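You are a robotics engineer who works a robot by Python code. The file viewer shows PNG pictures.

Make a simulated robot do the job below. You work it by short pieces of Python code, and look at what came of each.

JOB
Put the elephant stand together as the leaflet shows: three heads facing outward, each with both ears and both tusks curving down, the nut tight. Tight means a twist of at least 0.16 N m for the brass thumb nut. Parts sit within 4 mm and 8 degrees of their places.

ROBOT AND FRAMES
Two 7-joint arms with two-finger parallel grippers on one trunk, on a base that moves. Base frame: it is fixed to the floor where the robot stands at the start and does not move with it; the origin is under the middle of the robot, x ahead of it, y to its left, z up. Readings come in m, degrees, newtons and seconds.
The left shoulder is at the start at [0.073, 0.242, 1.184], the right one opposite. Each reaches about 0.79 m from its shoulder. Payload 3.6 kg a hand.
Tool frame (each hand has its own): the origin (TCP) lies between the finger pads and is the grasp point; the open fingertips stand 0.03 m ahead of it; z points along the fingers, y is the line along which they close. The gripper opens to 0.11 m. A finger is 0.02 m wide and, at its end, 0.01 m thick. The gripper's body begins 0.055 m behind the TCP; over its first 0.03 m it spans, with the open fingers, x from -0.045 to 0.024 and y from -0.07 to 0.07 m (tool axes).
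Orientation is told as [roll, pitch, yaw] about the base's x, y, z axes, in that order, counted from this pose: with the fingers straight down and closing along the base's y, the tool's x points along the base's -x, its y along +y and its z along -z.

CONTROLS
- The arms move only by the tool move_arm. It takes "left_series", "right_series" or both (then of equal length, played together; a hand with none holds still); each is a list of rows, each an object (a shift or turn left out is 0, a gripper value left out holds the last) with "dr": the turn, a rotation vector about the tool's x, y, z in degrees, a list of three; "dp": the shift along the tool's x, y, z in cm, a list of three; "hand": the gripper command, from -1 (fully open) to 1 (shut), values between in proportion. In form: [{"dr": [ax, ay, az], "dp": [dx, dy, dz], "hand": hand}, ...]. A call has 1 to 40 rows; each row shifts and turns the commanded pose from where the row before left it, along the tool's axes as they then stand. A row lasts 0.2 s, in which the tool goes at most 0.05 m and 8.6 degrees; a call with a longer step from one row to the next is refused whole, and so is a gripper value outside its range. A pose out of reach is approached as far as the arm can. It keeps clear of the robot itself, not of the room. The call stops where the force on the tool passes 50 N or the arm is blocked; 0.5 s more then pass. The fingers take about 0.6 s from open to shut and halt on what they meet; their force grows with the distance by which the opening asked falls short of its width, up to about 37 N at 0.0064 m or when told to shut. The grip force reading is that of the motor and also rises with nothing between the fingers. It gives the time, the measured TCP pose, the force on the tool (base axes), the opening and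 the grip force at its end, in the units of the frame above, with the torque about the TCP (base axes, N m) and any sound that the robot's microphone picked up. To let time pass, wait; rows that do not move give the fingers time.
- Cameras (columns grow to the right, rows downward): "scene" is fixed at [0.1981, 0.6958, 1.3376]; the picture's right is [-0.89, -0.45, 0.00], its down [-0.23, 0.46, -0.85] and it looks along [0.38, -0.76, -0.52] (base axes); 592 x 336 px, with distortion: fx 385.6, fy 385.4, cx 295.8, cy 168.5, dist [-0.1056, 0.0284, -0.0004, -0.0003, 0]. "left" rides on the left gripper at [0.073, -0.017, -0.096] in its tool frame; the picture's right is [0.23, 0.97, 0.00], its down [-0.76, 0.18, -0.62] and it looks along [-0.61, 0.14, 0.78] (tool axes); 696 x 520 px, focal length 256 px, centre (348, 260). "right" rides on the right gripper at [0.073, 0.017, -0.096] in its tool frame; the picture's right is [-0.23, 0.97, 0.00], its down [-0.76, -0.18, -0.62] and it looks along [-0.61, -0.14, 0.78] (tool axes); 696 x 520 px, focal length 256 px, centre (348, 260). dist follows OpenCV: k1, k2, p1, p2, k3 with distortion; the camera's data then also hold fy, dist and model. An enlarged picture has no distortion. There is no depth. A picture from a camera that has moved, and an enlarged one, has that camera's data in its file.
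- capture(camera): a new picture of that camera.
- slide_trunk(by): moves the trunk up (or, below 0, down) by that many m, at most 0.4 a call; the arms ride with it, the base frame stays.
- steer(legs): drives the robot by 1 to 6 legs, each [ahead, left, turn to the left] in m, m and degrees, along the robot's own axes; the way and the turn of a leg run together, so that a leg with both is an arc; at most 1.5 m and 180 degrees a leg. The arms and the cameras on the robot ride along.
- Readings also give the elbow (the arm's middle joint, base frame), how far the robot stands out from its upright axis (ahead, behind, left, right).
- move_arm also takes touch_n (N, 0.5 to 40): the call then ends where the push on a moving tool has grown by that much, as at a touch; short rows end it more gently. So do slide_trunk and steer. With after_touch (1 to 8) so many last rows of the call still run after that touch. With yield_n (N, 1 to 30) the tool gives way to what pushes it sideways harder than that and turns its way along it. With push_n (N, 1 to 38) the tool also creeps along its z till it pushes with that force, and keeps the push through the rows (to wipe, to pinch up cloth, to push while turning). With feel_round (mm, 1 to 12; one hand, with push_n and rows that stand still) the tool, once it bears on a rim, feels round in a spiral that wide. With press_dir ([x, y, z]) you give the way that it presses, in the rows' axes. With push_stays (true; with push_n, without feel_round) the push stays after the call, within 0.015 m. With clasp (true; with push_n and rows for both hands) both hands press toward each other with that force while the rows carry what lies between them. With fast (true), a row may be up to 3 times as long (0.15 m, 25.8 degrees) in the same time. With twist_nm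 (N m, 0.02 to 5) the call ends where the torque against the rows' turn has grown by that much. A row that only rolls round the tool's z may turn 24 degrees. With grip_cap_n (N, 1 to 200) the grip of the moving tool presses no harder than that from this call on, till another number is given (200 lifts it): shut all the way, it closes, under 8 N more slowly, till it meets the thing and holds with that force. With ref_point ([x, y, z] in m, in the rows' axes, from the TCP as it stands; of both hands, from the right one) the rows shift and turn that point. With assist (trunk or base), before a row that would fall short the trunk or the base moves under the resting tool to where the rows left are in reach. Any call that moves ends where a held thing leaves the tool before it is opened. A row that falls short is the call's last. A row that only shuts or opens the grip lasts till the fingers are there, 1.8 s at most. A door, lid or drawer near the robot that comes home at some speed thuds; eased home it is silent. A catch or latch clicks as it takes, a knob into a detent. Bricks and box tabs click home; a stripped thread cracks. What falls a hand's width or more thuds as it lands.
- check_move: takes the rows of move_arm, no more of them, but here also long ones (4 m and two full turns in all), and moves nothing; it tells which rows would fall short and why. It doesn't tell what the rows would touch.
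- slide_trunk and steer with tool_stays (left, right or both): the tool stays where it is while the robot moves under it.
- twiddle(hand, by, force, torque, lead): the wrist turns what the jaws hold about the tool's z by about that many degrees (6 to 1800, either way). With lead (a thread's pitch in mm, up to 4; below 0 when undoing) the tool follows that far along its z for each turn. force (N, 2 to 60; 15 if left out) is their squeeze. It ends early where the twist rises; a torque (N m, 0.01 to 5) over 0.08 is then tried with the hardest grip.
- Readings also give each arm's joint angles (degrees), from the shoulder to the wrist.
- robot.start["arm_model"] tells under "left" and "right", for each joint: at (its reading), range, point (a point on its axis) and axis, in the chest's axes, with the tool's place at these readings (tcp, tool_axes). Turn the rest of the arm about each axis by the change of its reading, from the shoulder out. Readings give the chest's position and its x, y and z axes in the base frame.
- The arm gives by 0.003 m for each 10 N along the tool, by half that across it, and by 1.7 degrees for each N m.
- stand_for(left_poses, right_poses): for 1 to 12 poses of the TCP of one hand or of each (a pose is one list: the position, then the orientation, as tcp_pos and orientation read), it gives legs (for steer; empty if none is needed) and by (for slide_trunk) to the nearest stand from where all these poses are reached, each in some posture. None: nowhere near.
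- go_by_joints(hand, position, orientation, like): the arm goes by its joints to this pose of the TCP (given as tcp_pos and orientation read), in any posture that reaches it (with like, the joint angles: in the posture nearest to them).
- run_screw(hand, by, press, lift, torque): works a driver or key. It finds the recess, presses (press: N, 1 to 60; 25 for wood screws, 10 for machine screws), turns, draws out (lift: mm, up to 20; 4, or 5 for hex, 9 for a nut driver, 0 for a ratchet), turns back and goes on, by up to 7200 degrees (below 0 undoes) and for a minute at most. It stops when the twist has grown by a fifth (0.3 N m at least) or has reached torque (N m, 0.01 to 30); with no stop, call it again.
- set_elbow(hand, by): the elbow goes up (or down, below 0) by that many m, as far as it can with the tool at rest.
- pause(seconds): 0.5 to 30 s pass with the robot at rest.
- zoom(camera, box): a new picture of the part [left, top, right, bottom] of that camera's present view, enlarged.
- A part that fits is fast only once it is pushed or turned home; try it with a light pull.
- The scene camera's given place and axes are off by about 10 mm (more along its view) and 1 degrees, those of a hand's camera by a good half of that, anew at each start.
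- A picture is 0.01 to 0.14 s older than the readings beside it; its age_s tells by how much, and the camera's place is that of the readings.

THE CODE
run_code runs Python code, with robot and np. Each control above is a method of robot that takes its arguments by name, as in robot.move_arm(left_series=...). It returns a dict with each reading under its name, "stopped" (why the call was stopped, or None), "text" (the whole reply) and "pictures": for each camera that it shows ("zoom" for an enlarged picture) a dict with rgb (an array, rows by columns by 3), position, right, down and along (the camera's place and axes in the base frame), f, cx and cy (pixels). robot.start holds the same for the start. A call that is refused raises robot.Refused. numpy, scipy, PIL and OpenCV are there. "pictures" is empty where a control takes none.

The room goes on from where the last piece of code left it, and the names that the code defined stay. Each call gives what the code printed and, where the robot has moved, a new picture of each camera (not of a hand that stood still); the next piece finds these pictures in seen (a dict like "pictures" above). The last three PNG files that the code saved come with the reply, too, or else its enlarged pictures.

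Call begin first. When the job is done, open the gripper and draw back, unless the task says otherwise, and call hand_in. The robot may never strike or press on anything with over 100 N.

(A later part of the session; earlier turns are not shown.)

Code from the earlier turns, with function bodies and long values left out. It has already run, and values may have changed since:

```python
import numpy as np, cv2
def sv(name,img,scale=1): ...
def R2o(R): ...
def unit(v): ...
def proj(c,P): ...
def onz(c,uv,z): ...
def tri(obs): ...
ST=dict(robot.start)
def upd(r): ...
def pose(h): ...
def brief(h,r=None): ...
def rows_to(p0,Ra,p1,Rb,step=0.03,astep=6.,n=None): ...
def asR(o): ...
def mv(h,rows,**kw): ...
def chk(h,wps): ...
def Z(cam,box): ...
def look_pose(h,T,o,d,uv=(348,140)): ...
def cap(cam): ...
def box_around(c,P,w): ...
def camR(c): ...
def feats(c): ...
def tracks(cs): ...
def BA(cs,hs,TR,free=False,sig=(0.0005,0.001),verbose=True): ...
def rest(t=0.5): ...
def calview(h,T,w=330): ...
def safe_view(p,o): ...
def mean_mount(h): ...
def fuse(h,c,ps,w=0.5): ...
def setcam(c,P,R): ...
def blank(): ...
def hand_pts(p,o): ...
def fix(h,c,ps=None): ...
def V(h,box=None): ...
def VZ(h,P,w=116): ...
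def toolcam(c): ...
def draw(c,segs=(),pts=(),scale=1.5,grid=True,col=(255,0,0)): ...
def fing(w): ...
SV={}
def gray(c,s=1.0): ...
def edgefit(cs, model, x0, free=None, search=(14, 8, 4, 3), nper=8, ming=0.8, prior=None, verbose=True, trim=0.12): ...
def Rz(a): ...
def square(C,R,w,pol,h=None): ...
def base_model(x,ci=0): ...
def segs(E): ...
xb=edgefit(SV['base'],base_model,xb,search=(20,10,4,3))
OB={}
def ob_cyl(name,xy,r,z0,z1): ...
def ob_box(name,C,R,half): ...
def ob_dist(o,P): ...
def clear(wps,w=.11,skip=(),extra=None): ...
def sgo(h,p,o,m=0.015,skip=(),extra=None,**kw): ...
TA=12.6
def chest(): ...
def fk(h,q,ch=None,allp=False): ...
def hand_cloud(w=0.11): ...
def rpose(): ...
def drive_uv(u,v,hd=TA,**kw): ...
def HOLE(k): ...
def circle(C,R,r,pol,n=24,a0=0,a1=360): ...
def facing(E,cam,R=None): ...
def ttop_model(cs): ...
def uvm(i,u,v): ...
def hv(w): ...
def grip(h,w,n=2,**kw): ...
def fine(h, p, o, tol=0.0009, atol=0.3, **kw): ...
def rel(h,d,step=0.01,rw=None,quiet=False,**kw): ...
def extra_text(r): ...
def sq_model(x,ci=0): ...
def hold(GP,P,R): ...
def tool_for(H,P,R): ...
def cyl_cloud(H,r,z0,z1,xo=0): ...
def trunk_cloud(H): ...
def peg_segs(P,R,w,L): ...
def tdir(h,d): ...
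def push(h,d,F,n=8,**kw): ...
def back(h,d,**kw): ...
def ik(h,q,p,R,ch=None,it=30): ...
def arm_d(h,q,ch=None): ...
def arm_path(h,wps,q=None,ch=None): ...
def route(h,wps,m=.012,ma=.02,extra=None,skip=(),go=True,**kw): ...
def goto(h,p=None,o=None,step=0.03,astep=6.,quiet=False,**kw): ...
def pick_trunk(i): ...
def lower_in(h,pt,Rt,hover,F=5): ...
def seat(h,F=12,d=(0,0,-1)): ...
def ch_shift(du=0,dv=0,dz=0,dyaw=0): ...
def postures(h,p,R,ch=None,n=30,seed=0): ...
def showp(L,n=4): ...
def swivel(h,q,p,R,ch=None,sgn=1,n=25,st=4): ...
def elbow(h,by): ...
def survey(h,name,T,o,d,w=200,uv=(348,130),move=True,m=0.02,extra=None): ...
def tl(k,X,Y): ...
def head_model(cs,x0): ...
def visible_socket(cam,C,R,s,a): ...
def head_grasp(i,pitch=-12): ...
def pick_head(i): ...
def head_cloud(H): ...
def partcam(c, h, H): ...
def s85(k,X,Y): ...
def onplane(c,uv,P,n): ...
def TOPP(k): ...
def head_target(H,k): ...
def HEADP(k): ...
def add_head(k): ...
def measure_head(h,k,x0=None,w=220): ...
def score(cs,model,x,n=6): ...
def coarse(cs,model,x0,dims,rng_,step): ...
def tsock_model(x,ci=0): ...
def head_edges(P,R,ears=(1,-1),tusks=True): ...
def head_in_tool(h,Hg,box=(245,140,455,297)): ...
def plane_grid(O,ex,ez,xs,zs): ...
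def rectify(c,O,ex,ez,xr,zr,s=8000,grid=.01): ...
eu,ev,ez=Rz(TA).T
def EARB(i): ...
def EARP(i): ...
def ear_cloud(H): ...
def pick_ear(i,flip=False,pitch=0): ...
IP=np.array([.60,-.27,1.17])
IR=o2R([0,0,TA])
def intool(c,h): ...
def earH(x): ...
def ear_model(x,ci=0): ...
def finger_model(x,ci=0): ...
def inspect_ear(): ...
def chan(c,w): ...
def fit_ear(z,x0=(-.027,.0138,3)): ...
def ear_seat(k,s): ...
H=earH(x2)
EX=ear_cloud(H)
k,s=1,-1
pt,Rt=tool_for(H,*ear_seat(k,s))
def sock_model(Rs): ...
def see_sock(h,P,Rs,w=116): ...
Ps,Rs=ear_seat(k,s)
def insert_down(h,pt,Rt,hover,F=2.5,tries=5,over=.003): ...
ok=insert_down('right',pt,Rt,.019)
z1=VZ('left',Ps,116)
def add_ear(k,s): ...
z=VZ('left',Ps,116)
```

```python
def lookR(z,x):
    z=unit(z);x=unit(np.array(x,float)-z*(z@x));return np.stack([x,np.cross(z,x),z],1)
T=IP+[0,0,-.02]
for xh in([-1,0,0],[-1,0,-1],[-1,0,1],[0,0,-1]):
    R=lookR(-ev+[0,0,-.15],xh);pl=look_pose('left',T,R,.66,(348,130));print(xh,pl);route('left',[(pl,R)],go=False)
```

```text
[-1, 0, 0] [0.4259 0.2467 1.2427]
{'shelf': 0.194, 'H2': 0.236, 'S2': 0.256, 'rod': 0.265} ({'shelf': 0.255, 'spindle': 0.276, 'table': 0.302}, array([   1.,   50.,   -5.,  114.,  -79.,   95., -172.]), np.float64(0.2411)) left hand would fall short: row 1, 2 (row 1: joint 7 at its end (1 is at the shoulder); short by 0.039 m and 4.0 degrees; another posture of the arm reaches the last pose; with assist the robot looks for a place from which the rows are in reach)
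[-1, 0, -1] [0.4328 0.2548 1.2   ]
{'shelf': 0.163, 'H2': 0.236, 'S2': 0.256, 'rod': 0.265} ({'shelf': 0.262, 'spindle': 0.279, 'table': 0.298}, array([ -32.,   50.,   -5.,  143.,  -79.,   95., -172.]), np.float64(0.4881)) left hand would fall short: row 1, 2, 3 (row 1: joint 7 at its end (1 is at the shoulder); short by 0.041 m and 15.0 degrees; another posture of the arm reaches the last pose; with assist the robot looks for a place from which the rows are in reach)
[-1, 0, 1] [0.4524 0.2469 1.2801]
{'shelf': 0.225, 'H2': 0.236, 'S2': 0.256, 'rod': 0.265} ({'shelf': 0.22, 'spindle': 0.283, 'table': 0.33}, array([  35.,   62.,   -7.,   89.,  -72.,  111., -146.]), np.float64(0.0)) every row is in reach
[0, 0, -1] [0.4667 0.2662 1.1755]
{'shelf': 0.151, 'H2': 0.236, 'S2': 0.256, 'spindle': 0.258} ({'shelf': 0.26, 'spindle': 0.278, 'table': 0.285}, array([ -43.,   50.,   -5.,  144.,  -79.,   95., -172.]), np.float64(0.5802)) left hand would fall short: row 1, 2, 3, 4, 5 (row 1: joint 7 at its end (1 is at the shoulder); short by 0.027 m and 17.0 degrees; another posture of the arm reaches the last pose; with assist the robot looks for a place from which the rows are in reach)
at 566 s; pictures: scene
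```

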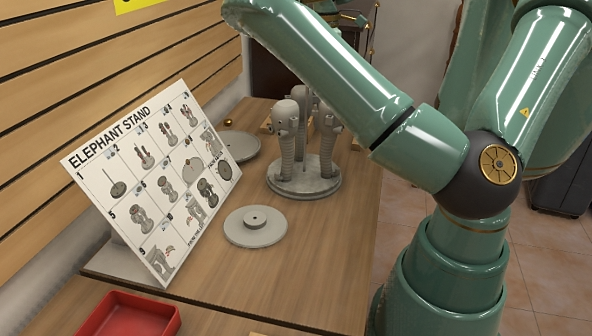

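```python
R=lookR(-ev+[0,0,-.15],[-1,0,1]);route('left',[(look_pose('left',T,R,.63,(348,130)),R)])
def fetch_ear(i,flip=False):
    global H,EX
    H0,_=pick_ear(i,flip)
    EX=ear_cloud(H0);Ri=pose('right')[1]
    p=pose('right')[0]
    route('right',[([p[0]-.01,p[1],1.1],Ri),(IP,Ri)],extra=EX)
    x,im=inspect_ear();sv('z0.png',im[100:450,150:650]);H=earH(x);EX=ear_cloud(H);return x
def yaw_path(p0,y0,p1,y1,Rend=None):
    n=int(abs(y1-y0)/80)+1;w=[(p0+(p1-p0)*j/n,[0,0,y0+(y1-y0)*j/n]) for j in range(1,n+1)]
    if Rend is not None: w[-1]=(p1,Rend)
    return w
def place_ear(k,s,yaw,y0=TA):
    Ps,Rs=ear_seat(k,s);pt,Rt=tool_for(H,Ps,Rs)
    w=yaw_path(pose('right')[0],y0,np.r_[pt[:2],1.15],yaw,Rt)+[(pt+[0,0,.08],Rt)]
    route('right',w,extra=EX,m=.008)
    ac=arm_path('right',[(pt,Rt)]);cl=clear([(pt+[0,0,.08],Rt),(pt,Rt)],.026);print(ac,cl,chk('right',[(pt,Rt)]))
    if min(ac[0].values())<.025: raise Exception('arm near')
    r=goto('right',pt+[0,0,.03],Rt,step=.01,touch_n=3,quiet=True)
    if r['stopped']: raise Exception('touched on the way down')
    ok=insert_down('right',pt,Rt,.019)
    if not ok: raise Exception('not seated')
    seat('right',4);grip('right',.026);rel('right',[0,0,.06],step=.01,quiet=True);rest();add_ear(k,s)
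    z=VZ('right',Ps+Rs@[.01,0,0],150);sv('z1.png',z['rgb']);return pt,Rt
def leave_ear(yaw,i):
    p=pose('right')[0];route('right',[(np.r_[p[:2],1.13],pose('right')[1])]+yaw_path(np.r_[p[:2],1.13],yaw,np.r_[EARP(i)[:2],1.1]+[-.02,0,0],TA),m=.008)
leave_ear(36,1)
x=fetch_ear(1)
assert abs(x[0]+.0262)<.002 and abs(x[1]-.0142)<.003
place_ear(0,1,96.3)
```

```text
left at [0.4597 0.2178 1.2729] [-77.9, 44.0, 20.9] q [34.9, 59.5, -7.3, 93.1, -71.8, 105.9, -141.7] arm shelf 0.228 hand {'H2': 0.236, 'shelf': 0.239, 'S2': 0.256, 'rod': 0.265}
right at [ 0.6368 -0.3648  1.1027] [-0.3, -0.2, 13.0] q [99.5, 54.6, -100.7, 101.2, 123.2, -100.9, 76.6] arm cab 0.283 hand {'E1-1': 0.028, 'H1': 0.03, 'H0': 0.044, 'S1': 0.045}
right at [ 0.6326 -0.3716  0.9086] [-0.2, 0.2, 12.3] q [74.8, 48.6, -101.4, 88.5, 98.7, -76.5, 65.6] arm H1 0.151 hand {'ears': 0.035, 'H1': 0.097, 'tusks': 0.097, 'E1-1': 0.108}
fine err mm [-0.2432 -0.4377 -1.4263] deg [0.05 0.28 0.24]
right p [ 0.6348 -0.3708  0.8395] o [0.1, 0.1, 12.6] F [1.5, 1.8, 0.6] T [0.03, 0.0, 0.01] w 0.0075 g 23.3 stop: None
right p [ 0.6348 -0.3708  0.8395] o [0.1, 0.1, 12.6] F [0.7, 2.0, -0.2] T [0.04, -0.03, 0.01] w 0.0075 g 23.9 stop: None
right p [ 0.6333 -0.3714  0.8645] o [0.0, 0.1, 12.5] F [-0.6, 0.0, 0.0] T [-0.01, -0.02, -0.01] w 0.0075 g 23.6 stop: None
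right at [ 0.6022 -0.2692  1.1709] [-0.2, 0.1, 12.5] q [108.0, 42.0, -99.1, 103.8, 134.7, -107.2, 94.7] arm rod 0.297 hand {'ears': 0.027, 'tusks': 0.086, 'H1': 0.097, 'E1-1': 0.108}
ear [-24.7746  15.0223   2.1048] score 1.0 finger [-0.5326  0.8807]
  rel. to finger [-24.242   14.1416   2.1048]
right at [ 0.499  -0.1732  1.0698] [0.1, 2.1, 96.1] q [85.3, 26.8, -90.4, 114.2, 118.2, -111.5, 39.9] arm rod 0.171 hand {'H0': 0.016, 'S0': 0.029, 'E1-1': 0.036, 'H1': 0.06}
({'rod': 0.1, 'H0': 0.136, 'H1': 0.146}, array([  74.,   26.,  -92.,  109.,  104., -107.,   34.]), np.float64(0.0)) {'S0': 0.007, 'H0': 0.018, 'rod': 0.022, 'E1-1': 0.027} every row is in reach
fine err mm [-0.4779  0.4656 -0.1307] deg [ 0.26  0.07 -0.13]
try 0 stopped offset mm [-0.1 -1.   0.5] F [1.4, -0.2, 1.4] T [0.06, 0.0, -0.01]
push moved [-0.4  1.1 -1. ] []
right p [ 0.4979 -0.1704  0.9898] o [0.0, 1.9, 96.5] F [-0.9, -1.2, 2.9] T [0.07, 0.02, 0.0] w 0.0075 g 23.0 stop: None
right p [ 0.4975 -0.1706  0.9899] o [-0.1, 2.0, 96.4] F [-0.1, -0.1, 2.0] T [0.0, -0.01, -0.02] w 0.0075 g 23.3 stop: None
right p [ 0.4982 -0.1712  0.9891] o [0.0, 2.0, 96.4] F [-0.2, 0.1, 0.9] T [-0.02, -0.02, 0.0] w 0.0264 g 0.0 stop: None
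at 607 s; pictures: scene, right, left, z0.png, z1.png
```

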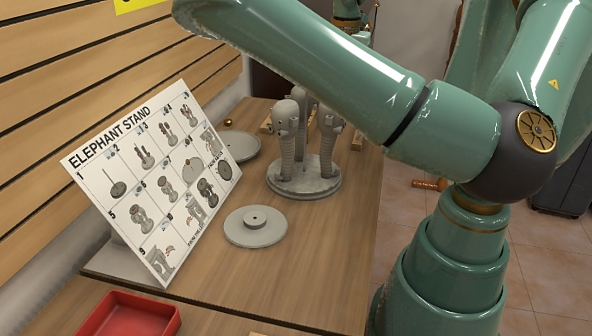

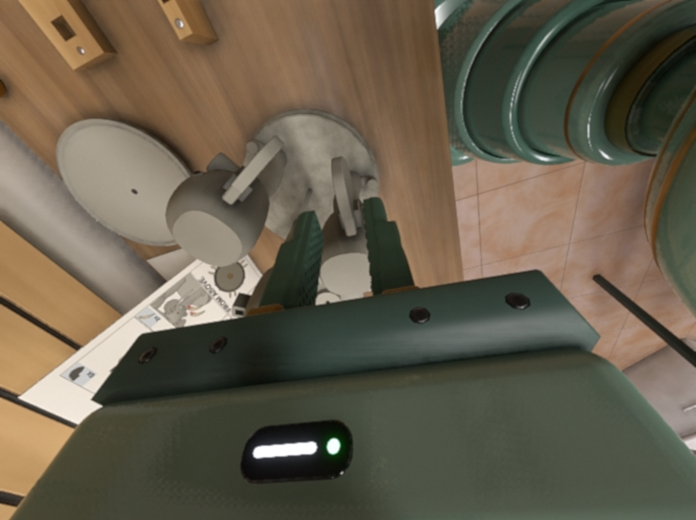

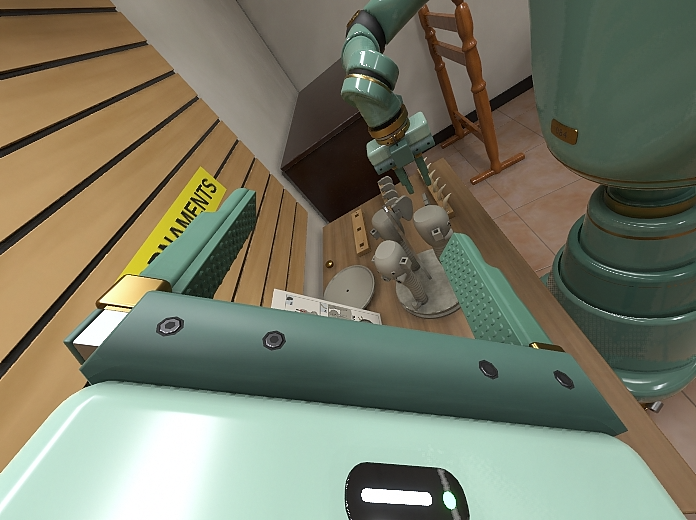

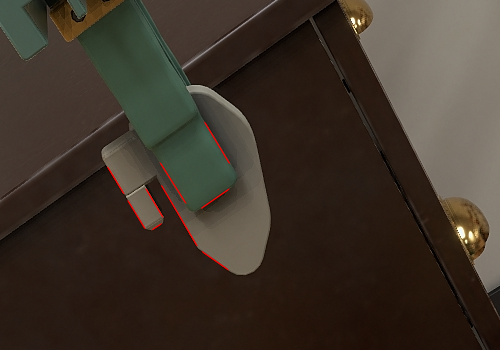

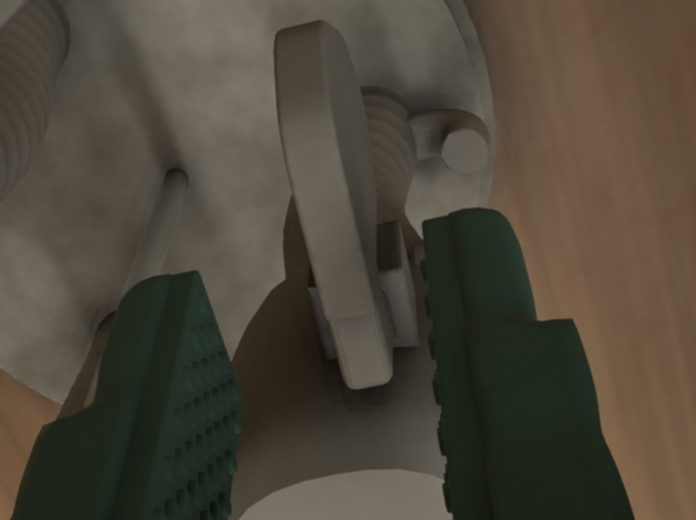

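```python
def do_ear(prev_yaw,i,k,s,yaw):
    leave_ear(prev_yaw,i)
    x=fetch_ear(i)
    assert abs(x[0]+.0255)<.003 and abs(x[1]-.0142)<.003
    place_ear(k,s,yaw)
do_ear(96.3,2,2,-1,156.3)
```

```text
right at [ 0.6468 -0.4153  1.1004] [0.2, 0.1, 12.5] q [94.3, 60.9, -93.6, 99.0, 123.3, -105.2, 71.1] arm cab 0.267 hand {'H0': 0.027, 'E01': 0.028, 'E1-1': 0.042, 'S0': 0.043}
right at [ 0.6466 -0.4215  0.9113] [-0.2, 0.0, 12.5] q [70.6, 54.1, -94.3, 86.1, 99.3, -78.6, 57.2] arm H1 0.197 hand {'ears': 0.035, 'tusks': 0.099, 'table': 0.12, 'H1': 0.147}
fine err mm [-0.2404 -1.2795 -0.4612] deg [0.28 0.15 0.42]
right p [ 0.6422 -0.419   0.8402] o [0.0, 0.5, 12.4] F [-1.3, -0.4, 2.2] T [-0.04, -0.01, -0.02] w 0.0071 g 31.4 stop: None
right p [ 0.6423 -0.419   0.8402] o [0.0, 0.5, 12.4] F [-1.2, -0.3, 0.4] T [0.01, 0.02, -0.03] w 0.0071 g 31.9 stop: None
right p [ 0.6434 -0.4194  0.8652] o [0.1, 0.6, 12.5] F [-0.6, -1.5, 0.8] T [-0.03, 0.06, 0.01] w 0.0071 g 31.6 stop: None
right at [ 0.5987 -0.2697  1.17  ] [-0.1, 0.4, 12.3] q [103.7, 42.6, -94.2, 104.3, 134.4, -111.1, 97.5] arm rod 0.297 hand {'ears': 0.028, 'tusks': 0.09, 'table': 0.113, 'H1': 0.123}
ear [-28.6267  14.6711   2.8138] score 1.0 finger [-1.8422  0.3892]
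  rel. to finger [-26.7844  14.2819   2.8138]
right at [ 0.6478 -0.0671  1.0702] [0.0, 3.2, 156.3] q [74.5, -0.6, -64.5, 60.0, 101.8, -126.4, -46.5] arm rod 0.139 hand {'H2': 0.016, 'S2': 0.029, 'H1': 0.06, 'rod': 0.064}
({'rod': 0.075, 'H1': 0.127, 'E1-1': 0.131}, array([  67.,   -2.,  -66.,   55.,   89., -114.,  -57.]), np.float64(0.0)) {'S2': 0.009, 'H2': 0.02, 'rod': 0.024, 'H1': 0.036} every row is in reach
fine err mm [-1.1369 -0.3559 -0.3133] deg [-0.13  0.16 -0.05]
try 0 stopped offset mm [-1.3 -0.3  0.8] F [0.3, -0.2, -0.3] T [-0.04, -0.01, -0.03]
push moved [ 0.5 -0.1 -0.4] []
right p [ 0.6459 -0.0656  0.9894] o [-0.3, 2.6, 156.1] F [2.1, -0.9, 3.0] T [0.02, 0.04, 0.0] w 0.0071 g 31.4 stop: None
right p [ 0.6455 -0.0656  0.9895] o [-0.3, 2.6, 156.1] F [0.7, -0.1, 3.3] T [0.02, 0.07, 0.03] w 0.0071 g 31.4 stop: None
right p [ 0.6452 -0.0661  0.9895] o [-0.2, 2.6, 156.1] F [0.4, -0.2, 0.8] T [0.01, -0.04, 0.02] w 0.0263 g 0.1 stop: None
at 650 s; pictures: scene, right, z0.png, z1.png
```

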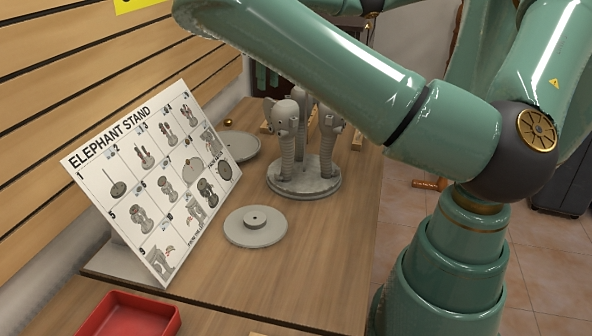

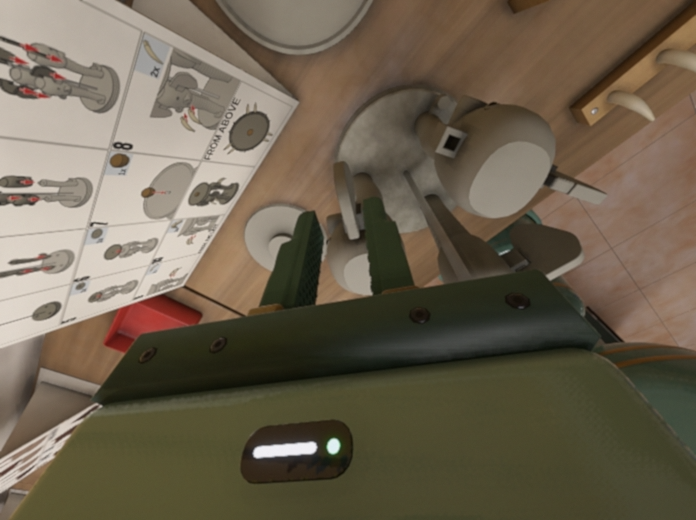

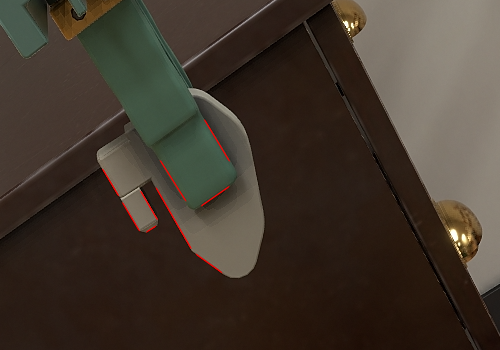

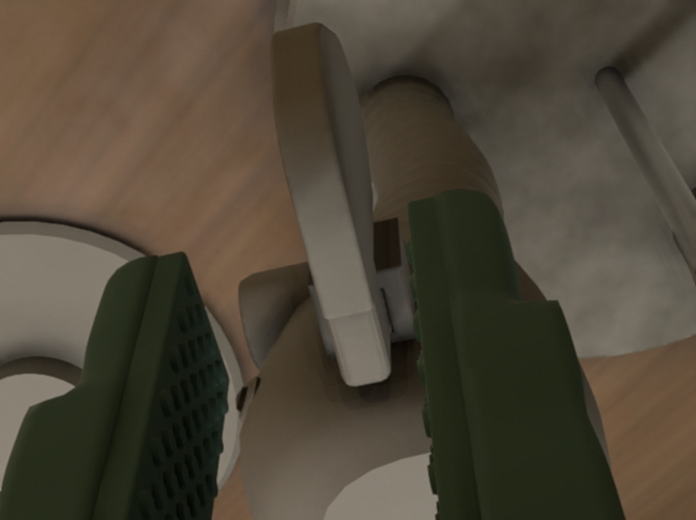

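```python
do_ear(156.3,3,1,1,216.3)
```

```text
right at [ 0.6589 -0.4647  1.0999] [-0.1, -0.4, 12.5] q [82.6, 64.8, -78.6, 94.8, 121.8, -111.9, 65.6] arm cab 0.248 hand {'E2-1': 0.029, 'H2': 0.03, 'S2': 0.045, 'H1': 0.046}
right at [ 0.6527 -0.4679  0.9086] [-0.1, 0.2, 12.6] q [60.1, 57.2, -79.6, 81.8, 98.4, -83.1, 49.3] arm cab 0.175 hand {'ears': 0.035, 'tusks': 0.102, 'table': 0.12, 'trunks': 0.166}
fine err mm [-0.4575  0.3161 -0.0774] deg [-0.11 -0.16 -0.02]
right p [ 0.656  -0.468   0.8403] o [-0.1, -0.1, 12.6] F [0.4, -0.9, -0.3] T [-0.01, 0.02, -0.01] w 0.0076 g 24.7 stop: None
right p [ 0.656  -0.468   0.8403] o [-0.1, -0.1, 12.5] F [-0.5, -1.4, -0.2] T [-0.01, -0.01, -0.02] w 0.0076 g 24.0 stop: None
right p [ 0.6558 -0.4685  0.8658] o [0.0, -0.2, 12.6] F [-1.0, 0.0, -0.3] T [0.0, -0.01, 0.01] w 0.0076 g 24.7 stop: None
right at [ 0.6035 -0.2724  1.1698] [0.2, 0.0, 12.9] q [96.0, 43.0, -83.6, 104.0, 134.9, -120.2, 101.6] arm cab 0.293 hand {'ears': 0.029, 'tusks': 0.09, 'table': 0.114, 'H1': 0.123}
ear [-26.704   15.2867   2.1198] score 1.0 finger [-1.6375  0.0563]
  rel. to finger [-25.0665  15.2304   2.1198]
right at [ 0.6495 -0.1278  1.0697] [0.0, 1.9, -144.0] q [68.0, 9.8, -57.0, 74.2, 105.1, -133.8, -102.9] arm rod 0.155 hand {'H1': 0.016, 'S1': 0.029, 'E2-1': 0.036, 'H2': 0.06}
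({'rod': 0.093, 'H1': 0.117, 'E1-1': 0.122}, array([  59.,    8.,  -55.,   69.,   89., -122., -116.]), np.float64(0.0)) {'S1': 0.008, 'H1': 0.019, 'rod': 0.023, 'E2-1': 0.026} every row is in reach
fine err mm [-0.8275  0.7518 -0.4334] deg [ 0.12  0.1  -0.3 ]
try 0 stopped offset mm [-0.2  0.1  0.9] F [0.4, 0.7, -0.6] T [0.03, -0.02, -0.01]
push moved [-0.1  0.  -3.1] []
right p [ 0.6509 -0.1274  0.9897] o [0.1, 2.0, -144.0] F [0.9, -0.1, 3.3] T [-0.03, 0.1, -0.03] w 0.0076 g 24.8 stop: None
right p [ 0.6506 -0.1275  0.9898] o [0.1, 2.0, -144.1] F [1.7, 1.0, 4.3] T [-0.01, 0.05, 0.03] w 0.0076 g 24.7 stop: None
right p [ 0.6501 -0.1283  0.9893] o [-0.2, 2.2, -143.7] F [-0.5, 0.7, 0.1] T [0.01, 0.04, -0.02] w 0.0264 g 0.1 stop: None
at 695 s; pictures: scene, right, z0.png, z1.png
```

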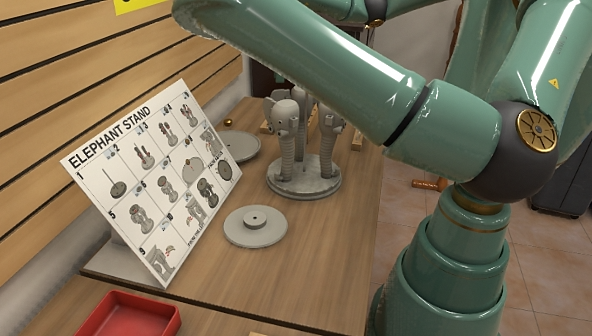

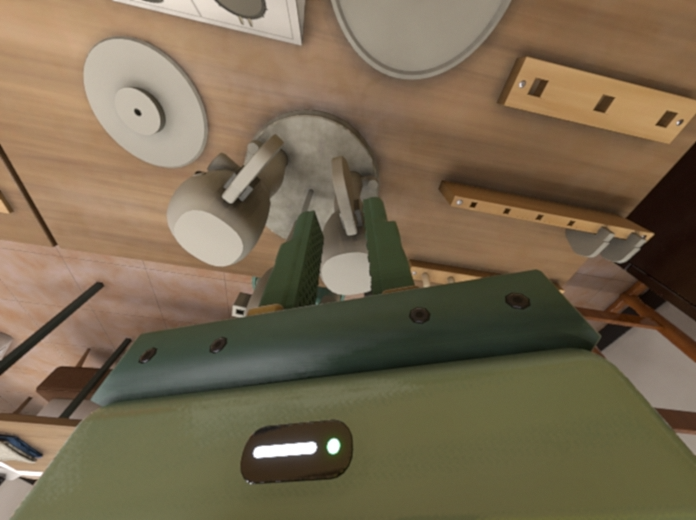

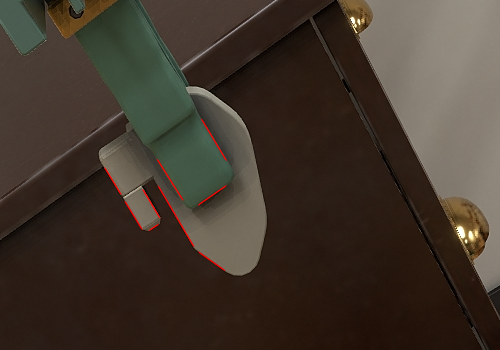

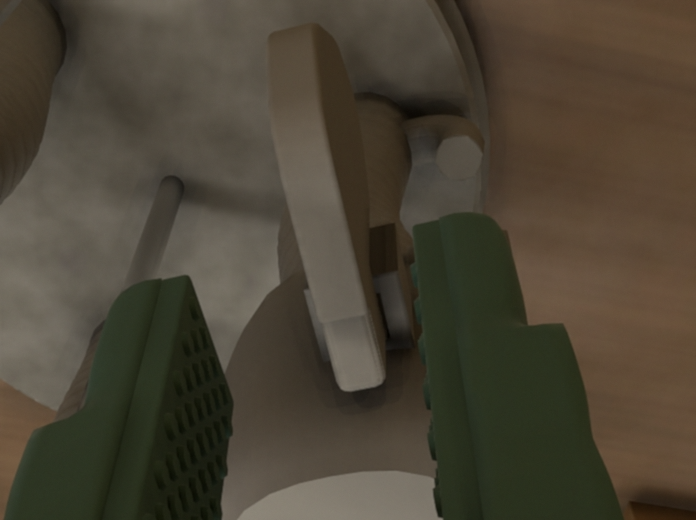

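```python
leave_ear(216.3,4)
elbow('right',.04)
for k,s,yaw in((2,1,-23.7),(0,-1,276.3),(0,-1,-83.7)):
    pt,Rt=tool_for(H,*ear_seat(k,s));w=[(IP,IR)]+yaw_path(IP,TA,np.r_[pt[:2],1.15],yaw,Rt)+[(pt,Rt)];print(k,s,yaw);route('right',w,go=False)
```

```text
right at [ 0.6709 -0.5099  1.1008] [0.1, 0.2, 12.6] q [85.2, 67.0, -81.9, 88.2, 122.5, -110.2, 56.3] arm cab 0.244 hand {'H1': 0.028, 'E11': 0.028, 'E2-1': 0.041, 'S1': 0.044}
elbow [0.4129, -0.6416, 1.3278] [102.9, 66.4, -106.7, 88.1, 124.4, -98.8, 50.7] cab 0.262 None
2 1 -23.7
{'S2': 0.008, 'H2': 0.019, 'rod': 0.023, 'H0': 0.035} ({'rod': 0.099, 'H2': 0.138, 'H0': 0.147}, array([  95.,   -7., -119.,   71.,  125.,  -74.,  130.]), np.float64(0.0)) every row is in reach
0 -1 276.3
{'S0': 0.008, 'H0': 0.019, 'rod': 0.023, 'H2': 0.036} ({'H0': 0.075, 'E01': 0.085, 'rod': 0.087}, array([  35.,   -9.,  -45.,   92.,   93., -163., -137.]), np.float64(0.0002)) every row is in reach
0 -1 -83.7
{'S0': 0.008, 'H0': 0.019, 'rod': 0.023, 'H2': 0.036} ({'rod': 0.101, 'H0': 0.139, 'H2': 0.147}, array([ 119.,  -20., -147.,   91.,  149.,  -35.,  172.]), np.float64(0.0051)) right hand would fall short: row 11 (row 11: joint 3, 7 at its end (1 is at the shoulder); short by 0.012 m and 1.0 degrees; another posture of the arm reaches the last pose; with assist the robot looks for a place from which the rows are in reach)
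at 704 s; pictures: scene, right
```

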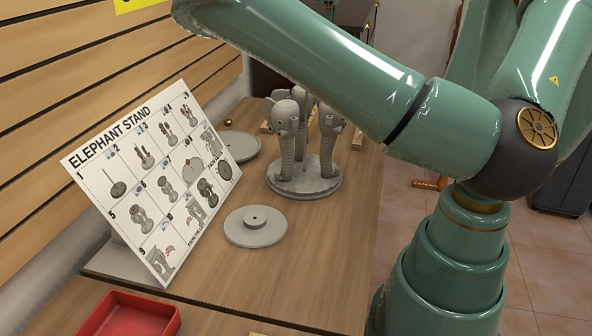

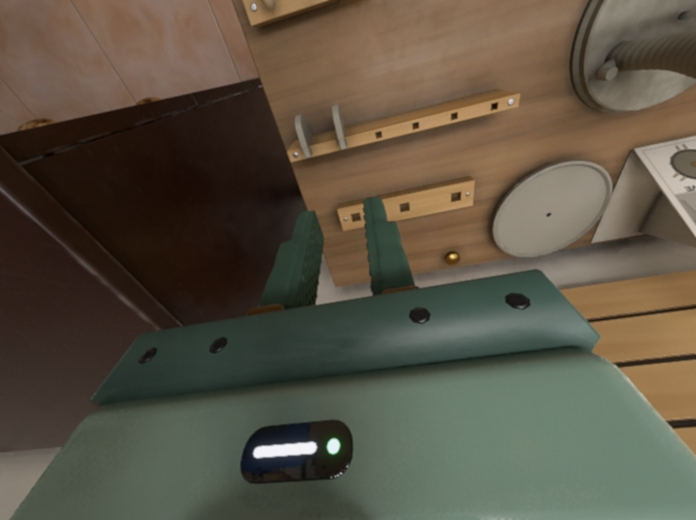

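```python
x=fetch_ear(4)
assert abs(x[0]+.0255)<.003 and abs(x[1]-.0142)<.003
place_ear(2,1,-23.7)
```

```text
right at [ 0.6678 -0.518   0.91  ] [0.3, 0.0, 12.4] q [79.9, 58.5, -110.2, 74.6, 110.0, -67.5, 35.3] arm cab 0.154 hand {'ears': 0.035, 'tusks': 0.104, 'table': 0.12, 'cab': 0.123}
fine err mm [-0.7007 -0.2781  0.2862] deg [ 0.19 -0.03 -0.38]
right p [ 0.664  -0.5176  0.8395] o [-0.4, 0.1, 12.6] F [0.1, -2.3, 0.3] T [-0.03, -0.01, -0.08] w 0.0072 g 30.7 stop: None
right p [ 0.664  -0.5176  0.8395] o [-0.4, 0.1, 12.6] F [0.7, -2.5, 0.6] T [-0.02, -0.01, -0.03] w 0.0072 g 30.5 stop: None
right p [ 0.6648 -0.5165  0.8641] o [-0.3, 0.1, 12.6] F [0.0, -0.5, -0.6] T [0.03, 0.0, -0.01] w 0.0072 g 30.1 stop: None
right at [ 0.5973 -0.2709  1.1712] [-0.3, 0.1, 12.6] q [114.1, 41.3, -107.5, 105.0, 134.8, -100.1, 90.8] arm rod 0.298 hand {'ears': 0.027, 'tusks': 0.094, 'table': 0.112, 'H1': 0.123}
ear [-29.149   14.5121   2.0325] score 1.0 finger [-2.0071  0.2054]
  rel. to finger [-27.1419  14.3067   2.0325]
right at [ 0.532  -0.0158  1.0673] [0.1, 2.1, -23.6] q [104.5, -4.8, -114.9, 76.5, 132.7, -79.6, 133.1] arm rod 0.17 hand {'H2': 0.016, 'S2': 0.029, 'rod': 0.031, 'H0': 0.06}
({'rod': 0.099, 'H2': 0.137, 'H0': 0.146}, array([  95.,   -7., -119.,   71.,  125.,  -73.,  130.]), np.float64(0.0)) {'S2': 0.009, 'H2': 0.021, 'rod': 0.024, 'H0': 0.036} every row is in reach
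fine err mm [-0.0709 -0.3418  0.4762] deg [ 0.   -0.18  0.16]
try 0 stopped offset mm [ 0.4 -0.   0.3] F [-1.5, 0.1, -0.7] T [-0.01, -0.02, -0.02]
push moved [-0.2 -0.1 -0.5] []
right p [ 0.5339 -0.0171  0.9886] o [0.0, 2.0, -23.7] F [-0.2, 0.4, 4.4] T [-0.01, -0.04, -0.01] w 0.0072 g 30.3 stop: None
right p [ 0.5336 -0.0171  0.9886] o [0.0, 2.0, -23.6] F [-1.0, -0.1, 0.5] T [-0.01, 0.0, 0.0] w 0.0072 g 30.8 stop: None
right p [ 0.5345 -0.0148  0.9894] o [0.0, 2.0, -23.6] F [0.3, 0.5, -0.4] T [-0.01, 0.02, -0.03] w 0.0264 g 0.1 stop: None
at 740 s; pictures: scene, right, z0.png, z1.png
```

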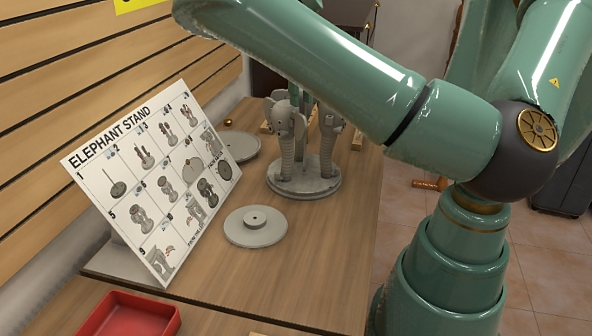

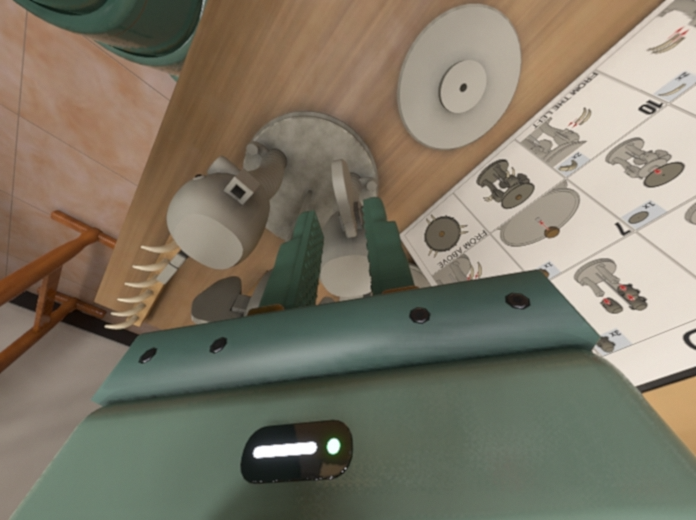

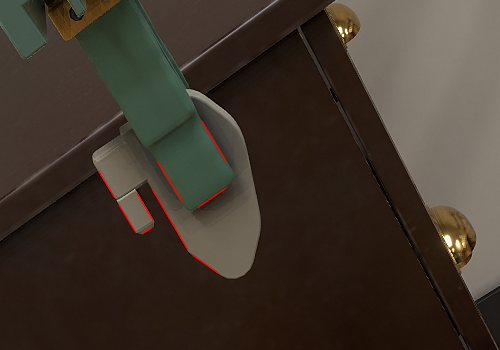

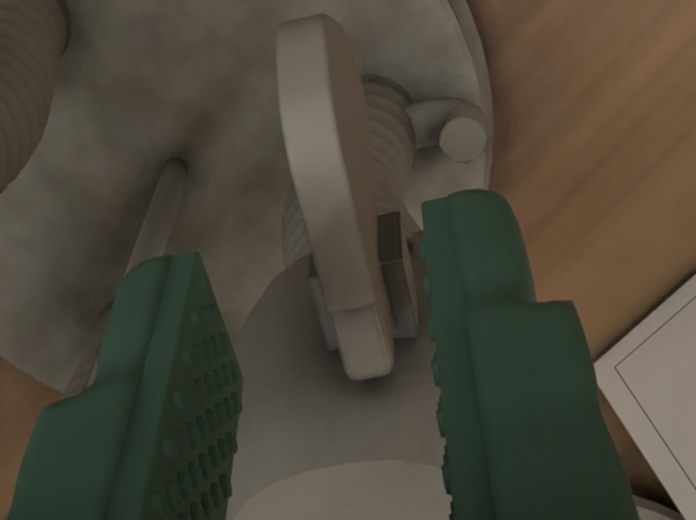

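```python
leave_ear(-23.7,5)
x=fetch_ear(5)
assert abs(x[0]+.0255)<.003 and abs(x[1]-.0142)<.003
pt,Rt=tool_for(H,*ear_seat(0,-1))
w=yaw_path(IP,TA,np.r_[pt[:2],1.15],276.3,Rt)
for a in w:
    route('right',[a],extra=EX)
elbow('right',.1)
route('right',[(pt+[0,0,.03],Rt)],extra=EX,go=False)
```

```text
right at [ 0.6804 -0.5605  1.0954] [0.7, 0.0, 12.3] q [103.2, 68.5, -108.4, 80.6, 125.5, -97.7, 40.7] arm cab 0.242 hand {'E21': 0.028, 'H2': 0.031, 'rod': 0.034, 'S2': 0.045}
right at [ 0.6737 -0.5679  0.91  ] [-0.6, -0.1, 12.8] q [79.1, 59.7, -110.9, 67.1, 114.3, -66.4, 24.5] arm cab 0.111 hand {'ears': 0.035, 'cab': 0.073, 'tusks': 0.106, 'table': 0.12}
fine err mm [-0.0985 -1.0625 -0.9255] deg [-0.02 -0.14  0.26]
right p [ 0.6782 -0.5665  0.8385] o [0.1, -0.3, 12.3] F [1.4, -0.1, -0.9] T [-0.01, -0.05, 0.03] w 0.0074 g 23.9 stop: None
right p [ 0.6782 -0.5665  0.8385] o [0.1, -0.3, 12.3] F [1.7, 0.8, 0.4] T [-0.02, 0.01, 0.02] w 0.0074 g 24.6 stop: None
right p [ 0.6784 -0.5647  0.8634] o [0.1, -0.3, 12.3] F [-0.2, 0.0, 0.6] T [-0.03, -0.01, 0.0] w 0.0074 g 24.7 stop: None
right at [ 0.5979 -0.2697  1.1677] [0.1, -0.4, 12.3] q [114.5, 41.4, -107.4, 105.1, 134.7, -99.6, 91.0] arm rod 0.295 hand {'ears': 0.027, 'cab': 0.071, 'tusks': 0.093, 'table': 0.112}
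ear [-26.8406  12.7692   1.9396] score 1.0 finger [-1.9136 -0.5636]
  rel. to finger [-24.927   13.3328   1.9396]
right at [ 0.571  -0.2166  1.1647] [0.3, 0.2, 78.6] q [104.8, 34.9, -94.6, 105.9, 134.4, -108.6, 39.1] arm rod 0.27 hand {'rod': 0.098, 'H1': 0.103, 'E1-1': 0.11, 'H0': 0.126}
right at [ 0.5414 -0.1609  1.1613] [-0.1, 0.3, 144.3] q [92.9, 25.5, -81.9, 105.2, 132.8, -120.9, -10.9] arm rod 0.252 hand {'rod': 0.061, 'H1': 0.096, 'H0': 0.098, 'E1-1': 0.104}
right at [ 0.5156 -0.1097  1.1551] [0.0, -0.2, -149.3] q [83.8, 14.2, -72.4, 101.4, 134.6, -135.7, -62.7] arm rod 0.227 hand {'rod': 0.038, 'H0': 0.091, 'H1': 0.096, 'H2': 0.1}
right at [ 0.4842 -0.0511  1.1496] [0.2, 1.9, -83.8] q [80.1, 3.8, -69.8, 97.3, 131.5, -139.1, -121.7] arm rod 0.201 hand {'rod': 0.039, 'H0': 0.087, 'H2': 0.096, 'E21': 0.1}
elbow [0.5192, -0.3499, 1.3499] [100.9, 7.1, -92.1, 97.3, 129.5, -103.8, -141.2] rod 0.242 None
{'S0': 0.001, 'H0': 0.002, 'rod': 0.026, 'T0': 0.031} ({'rod': 0.121, 'H0': 0.165, 'H2': 0.174}, array([  84.,    6.,  -98.,   94.,  109.,  -96., -146.]), np.float64(0.0)) every row is in reach
at 774 s; pictures: scene, right, z0.png
```

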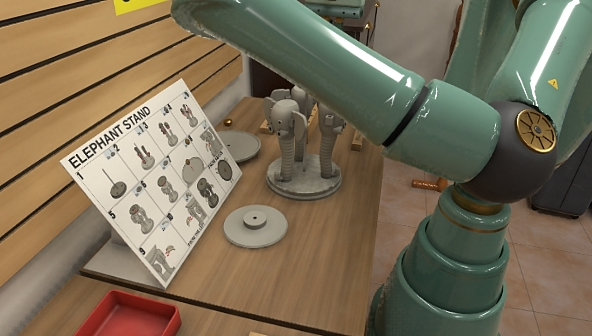

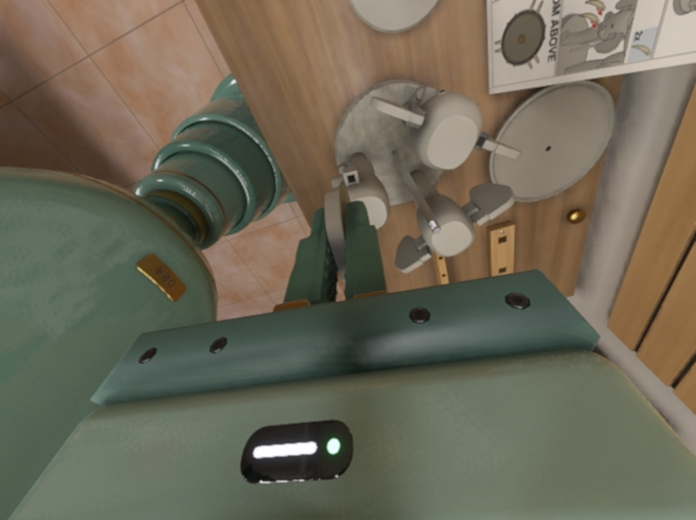

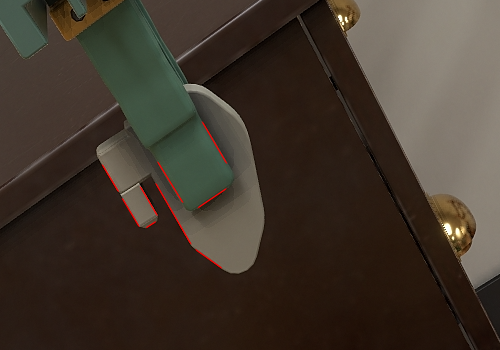

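```python
place_ear(0,-1,276.3,y0=276.3)
p=pose('right')[0];route('right',[(np.r_[p[:2],1.15],pose('right')[1])]+yaw_path(np.r_[p[:2],1.15],276.3,np.array([.62,-.16,1.17]),40),m=.008)
rest();z=VZ('right',np.r_[xb[:2],.97],300);sv('z0.png',z['rgb'],1.3)
```

```text
right at [ 0.4863 -0.0569  1.0701] [0.0, 1.9, -83.5] q [90.5, 7.4, -95.4, 97.3, 116.7, -99.5, -143.3] arm rod 0.167 hand {'H0': 0.016, 'S0': 0.029, 'E21': 0.036, 'H2': 0.06}
({'rod': 0.096, 'H0': 0.136, 'H2': 0.145}, array([  80.,    6.,  -99.,   92.,  104.,  -94., -147.]), np.float64(0.0)) {'S0': 0.007, 'H0': 0.018, 'rod': 0.023, 'E21': 0.026} every row is in reach
fine err mm [0.3417 0.9572 0.471 ] deg [-0.13  0.05  0.09]
try 0 stopped offset mm [-0.9  0.8  0.9] F [0.3, 0.0, 0.8] T [-0.04, 0.0, -0.02]
push moved [-0.3  0.3 -0.2] []
right p [ 0.4839 -0.0531  0.9898] o [-0.1, 1.7, -83.6] F [0.5, 1.1, 3.7] T [-0.03, 0.0, -0.03] w 0.0074 g 24.1 stop: None
right p [ 0.4845 -0.0537  0.9899] o [-0.2, 1.8, -83.6] F [-1.2, -0.1, 2.4] T [-0.03, -0.02, -0.01] w 0.0074 g 24.0 stop: None
right p [ 0.4851 -0.0537  0.9876] o [0.4, 2.1, -83.7] F [0.1, -0.5, -0.2] T [0.0, 0.01, 0.0] w 0.0263 g 0.1 stop: None
right at [ 0.6205 -0.1611  1.1716] [0.0, 0.3, 39.8] q [121.0, 17.7, -119.8, 86.0, 144.4, -87.5, 55.1] arm rod 0.267 hand {'H0': 0.028, 'E0-1': 0.028, 'E21': 0.041, 'S0': 0.044}
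at 799 s; pictures: scene, right, z1.png, z0.png
```

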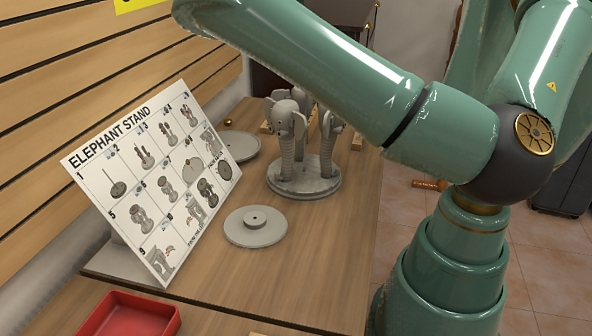

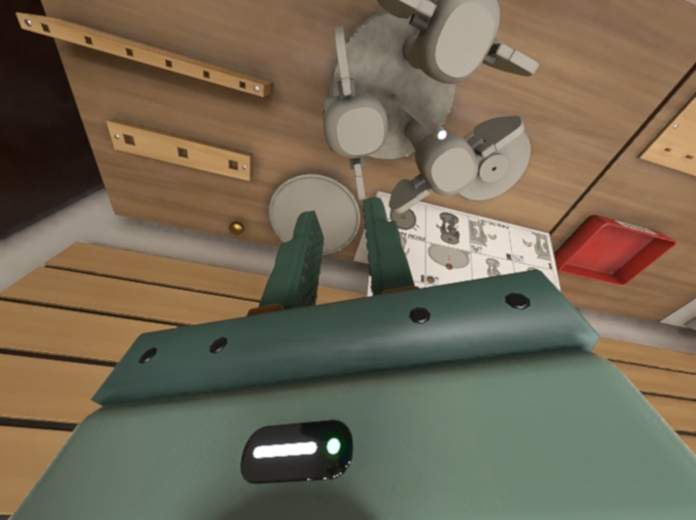

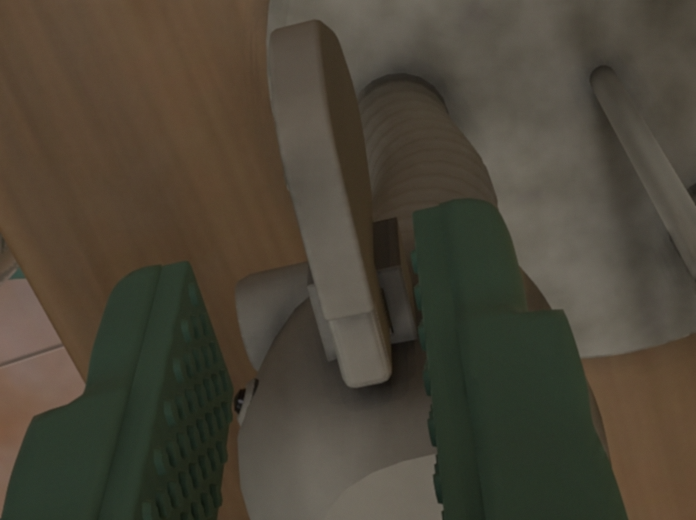

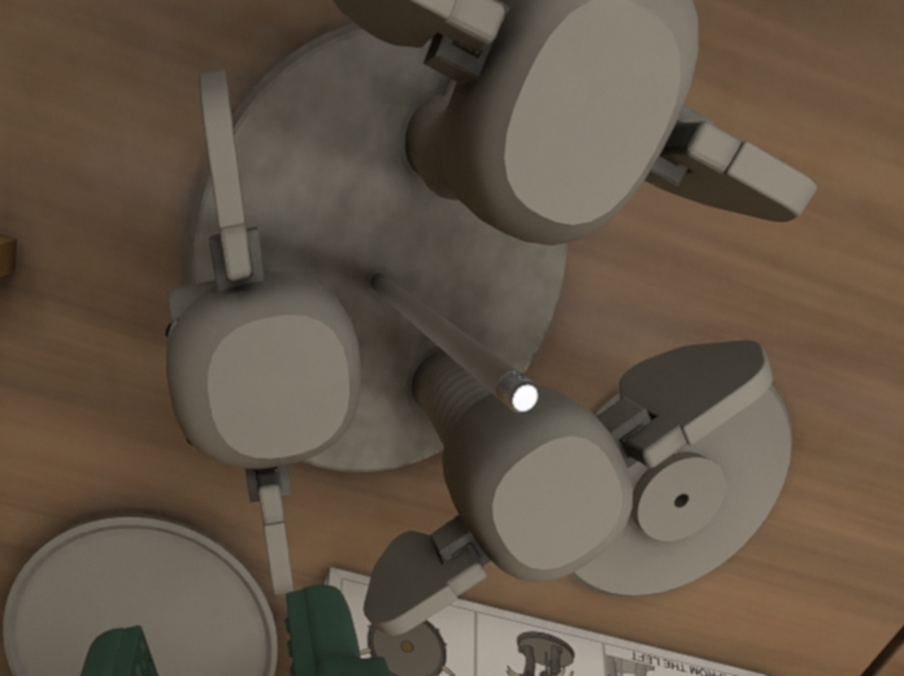

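```python
c=V('right');PL=onz(c,(315,214),.785);NUT=onz(c,(237,228),.775);print(PL,NUT)
ob_cyl('plate',PL,.1,.76,.795);ob_cyl('nut',NUT,.018,.76,.79)
OB['ears']=('b',Rz(TA)@[.561,-.575,.795],Rz(TA),np.array([.01,.15,.034]))
route('right',[([.70,-.33,1.12],[0,-10,30])])
SV['plate']=[]
for o,d in(([0,-20,50],.36),([0,-45,70],.33),([0,-58,60],.36)):
    z=survey('right','plate',PL,o,d,w=260,uv=(348,130))
for i,z in enumerate(SV['plate']): sv(f'z{i}.png',draw(z))
```

```text
[ 0.8161 -0.1383  0.785 ] [ 0.9338 -0.2811  0.775 ]
right at [ 0.7015 -0.3301  1.121 ] [-0.2, -10.1, 29.8] q [115.6, 43.9, -122.4, 90.5, 123.2, -76.1, 45.1] arm H1 0.302 hand {'rod': 0.097, 'H1': 0.123, 'E11': 0.141, 'E1-1': 0.141}
at 806 s; pictures: scene, right, z0.png, z1.png, z2.png
```

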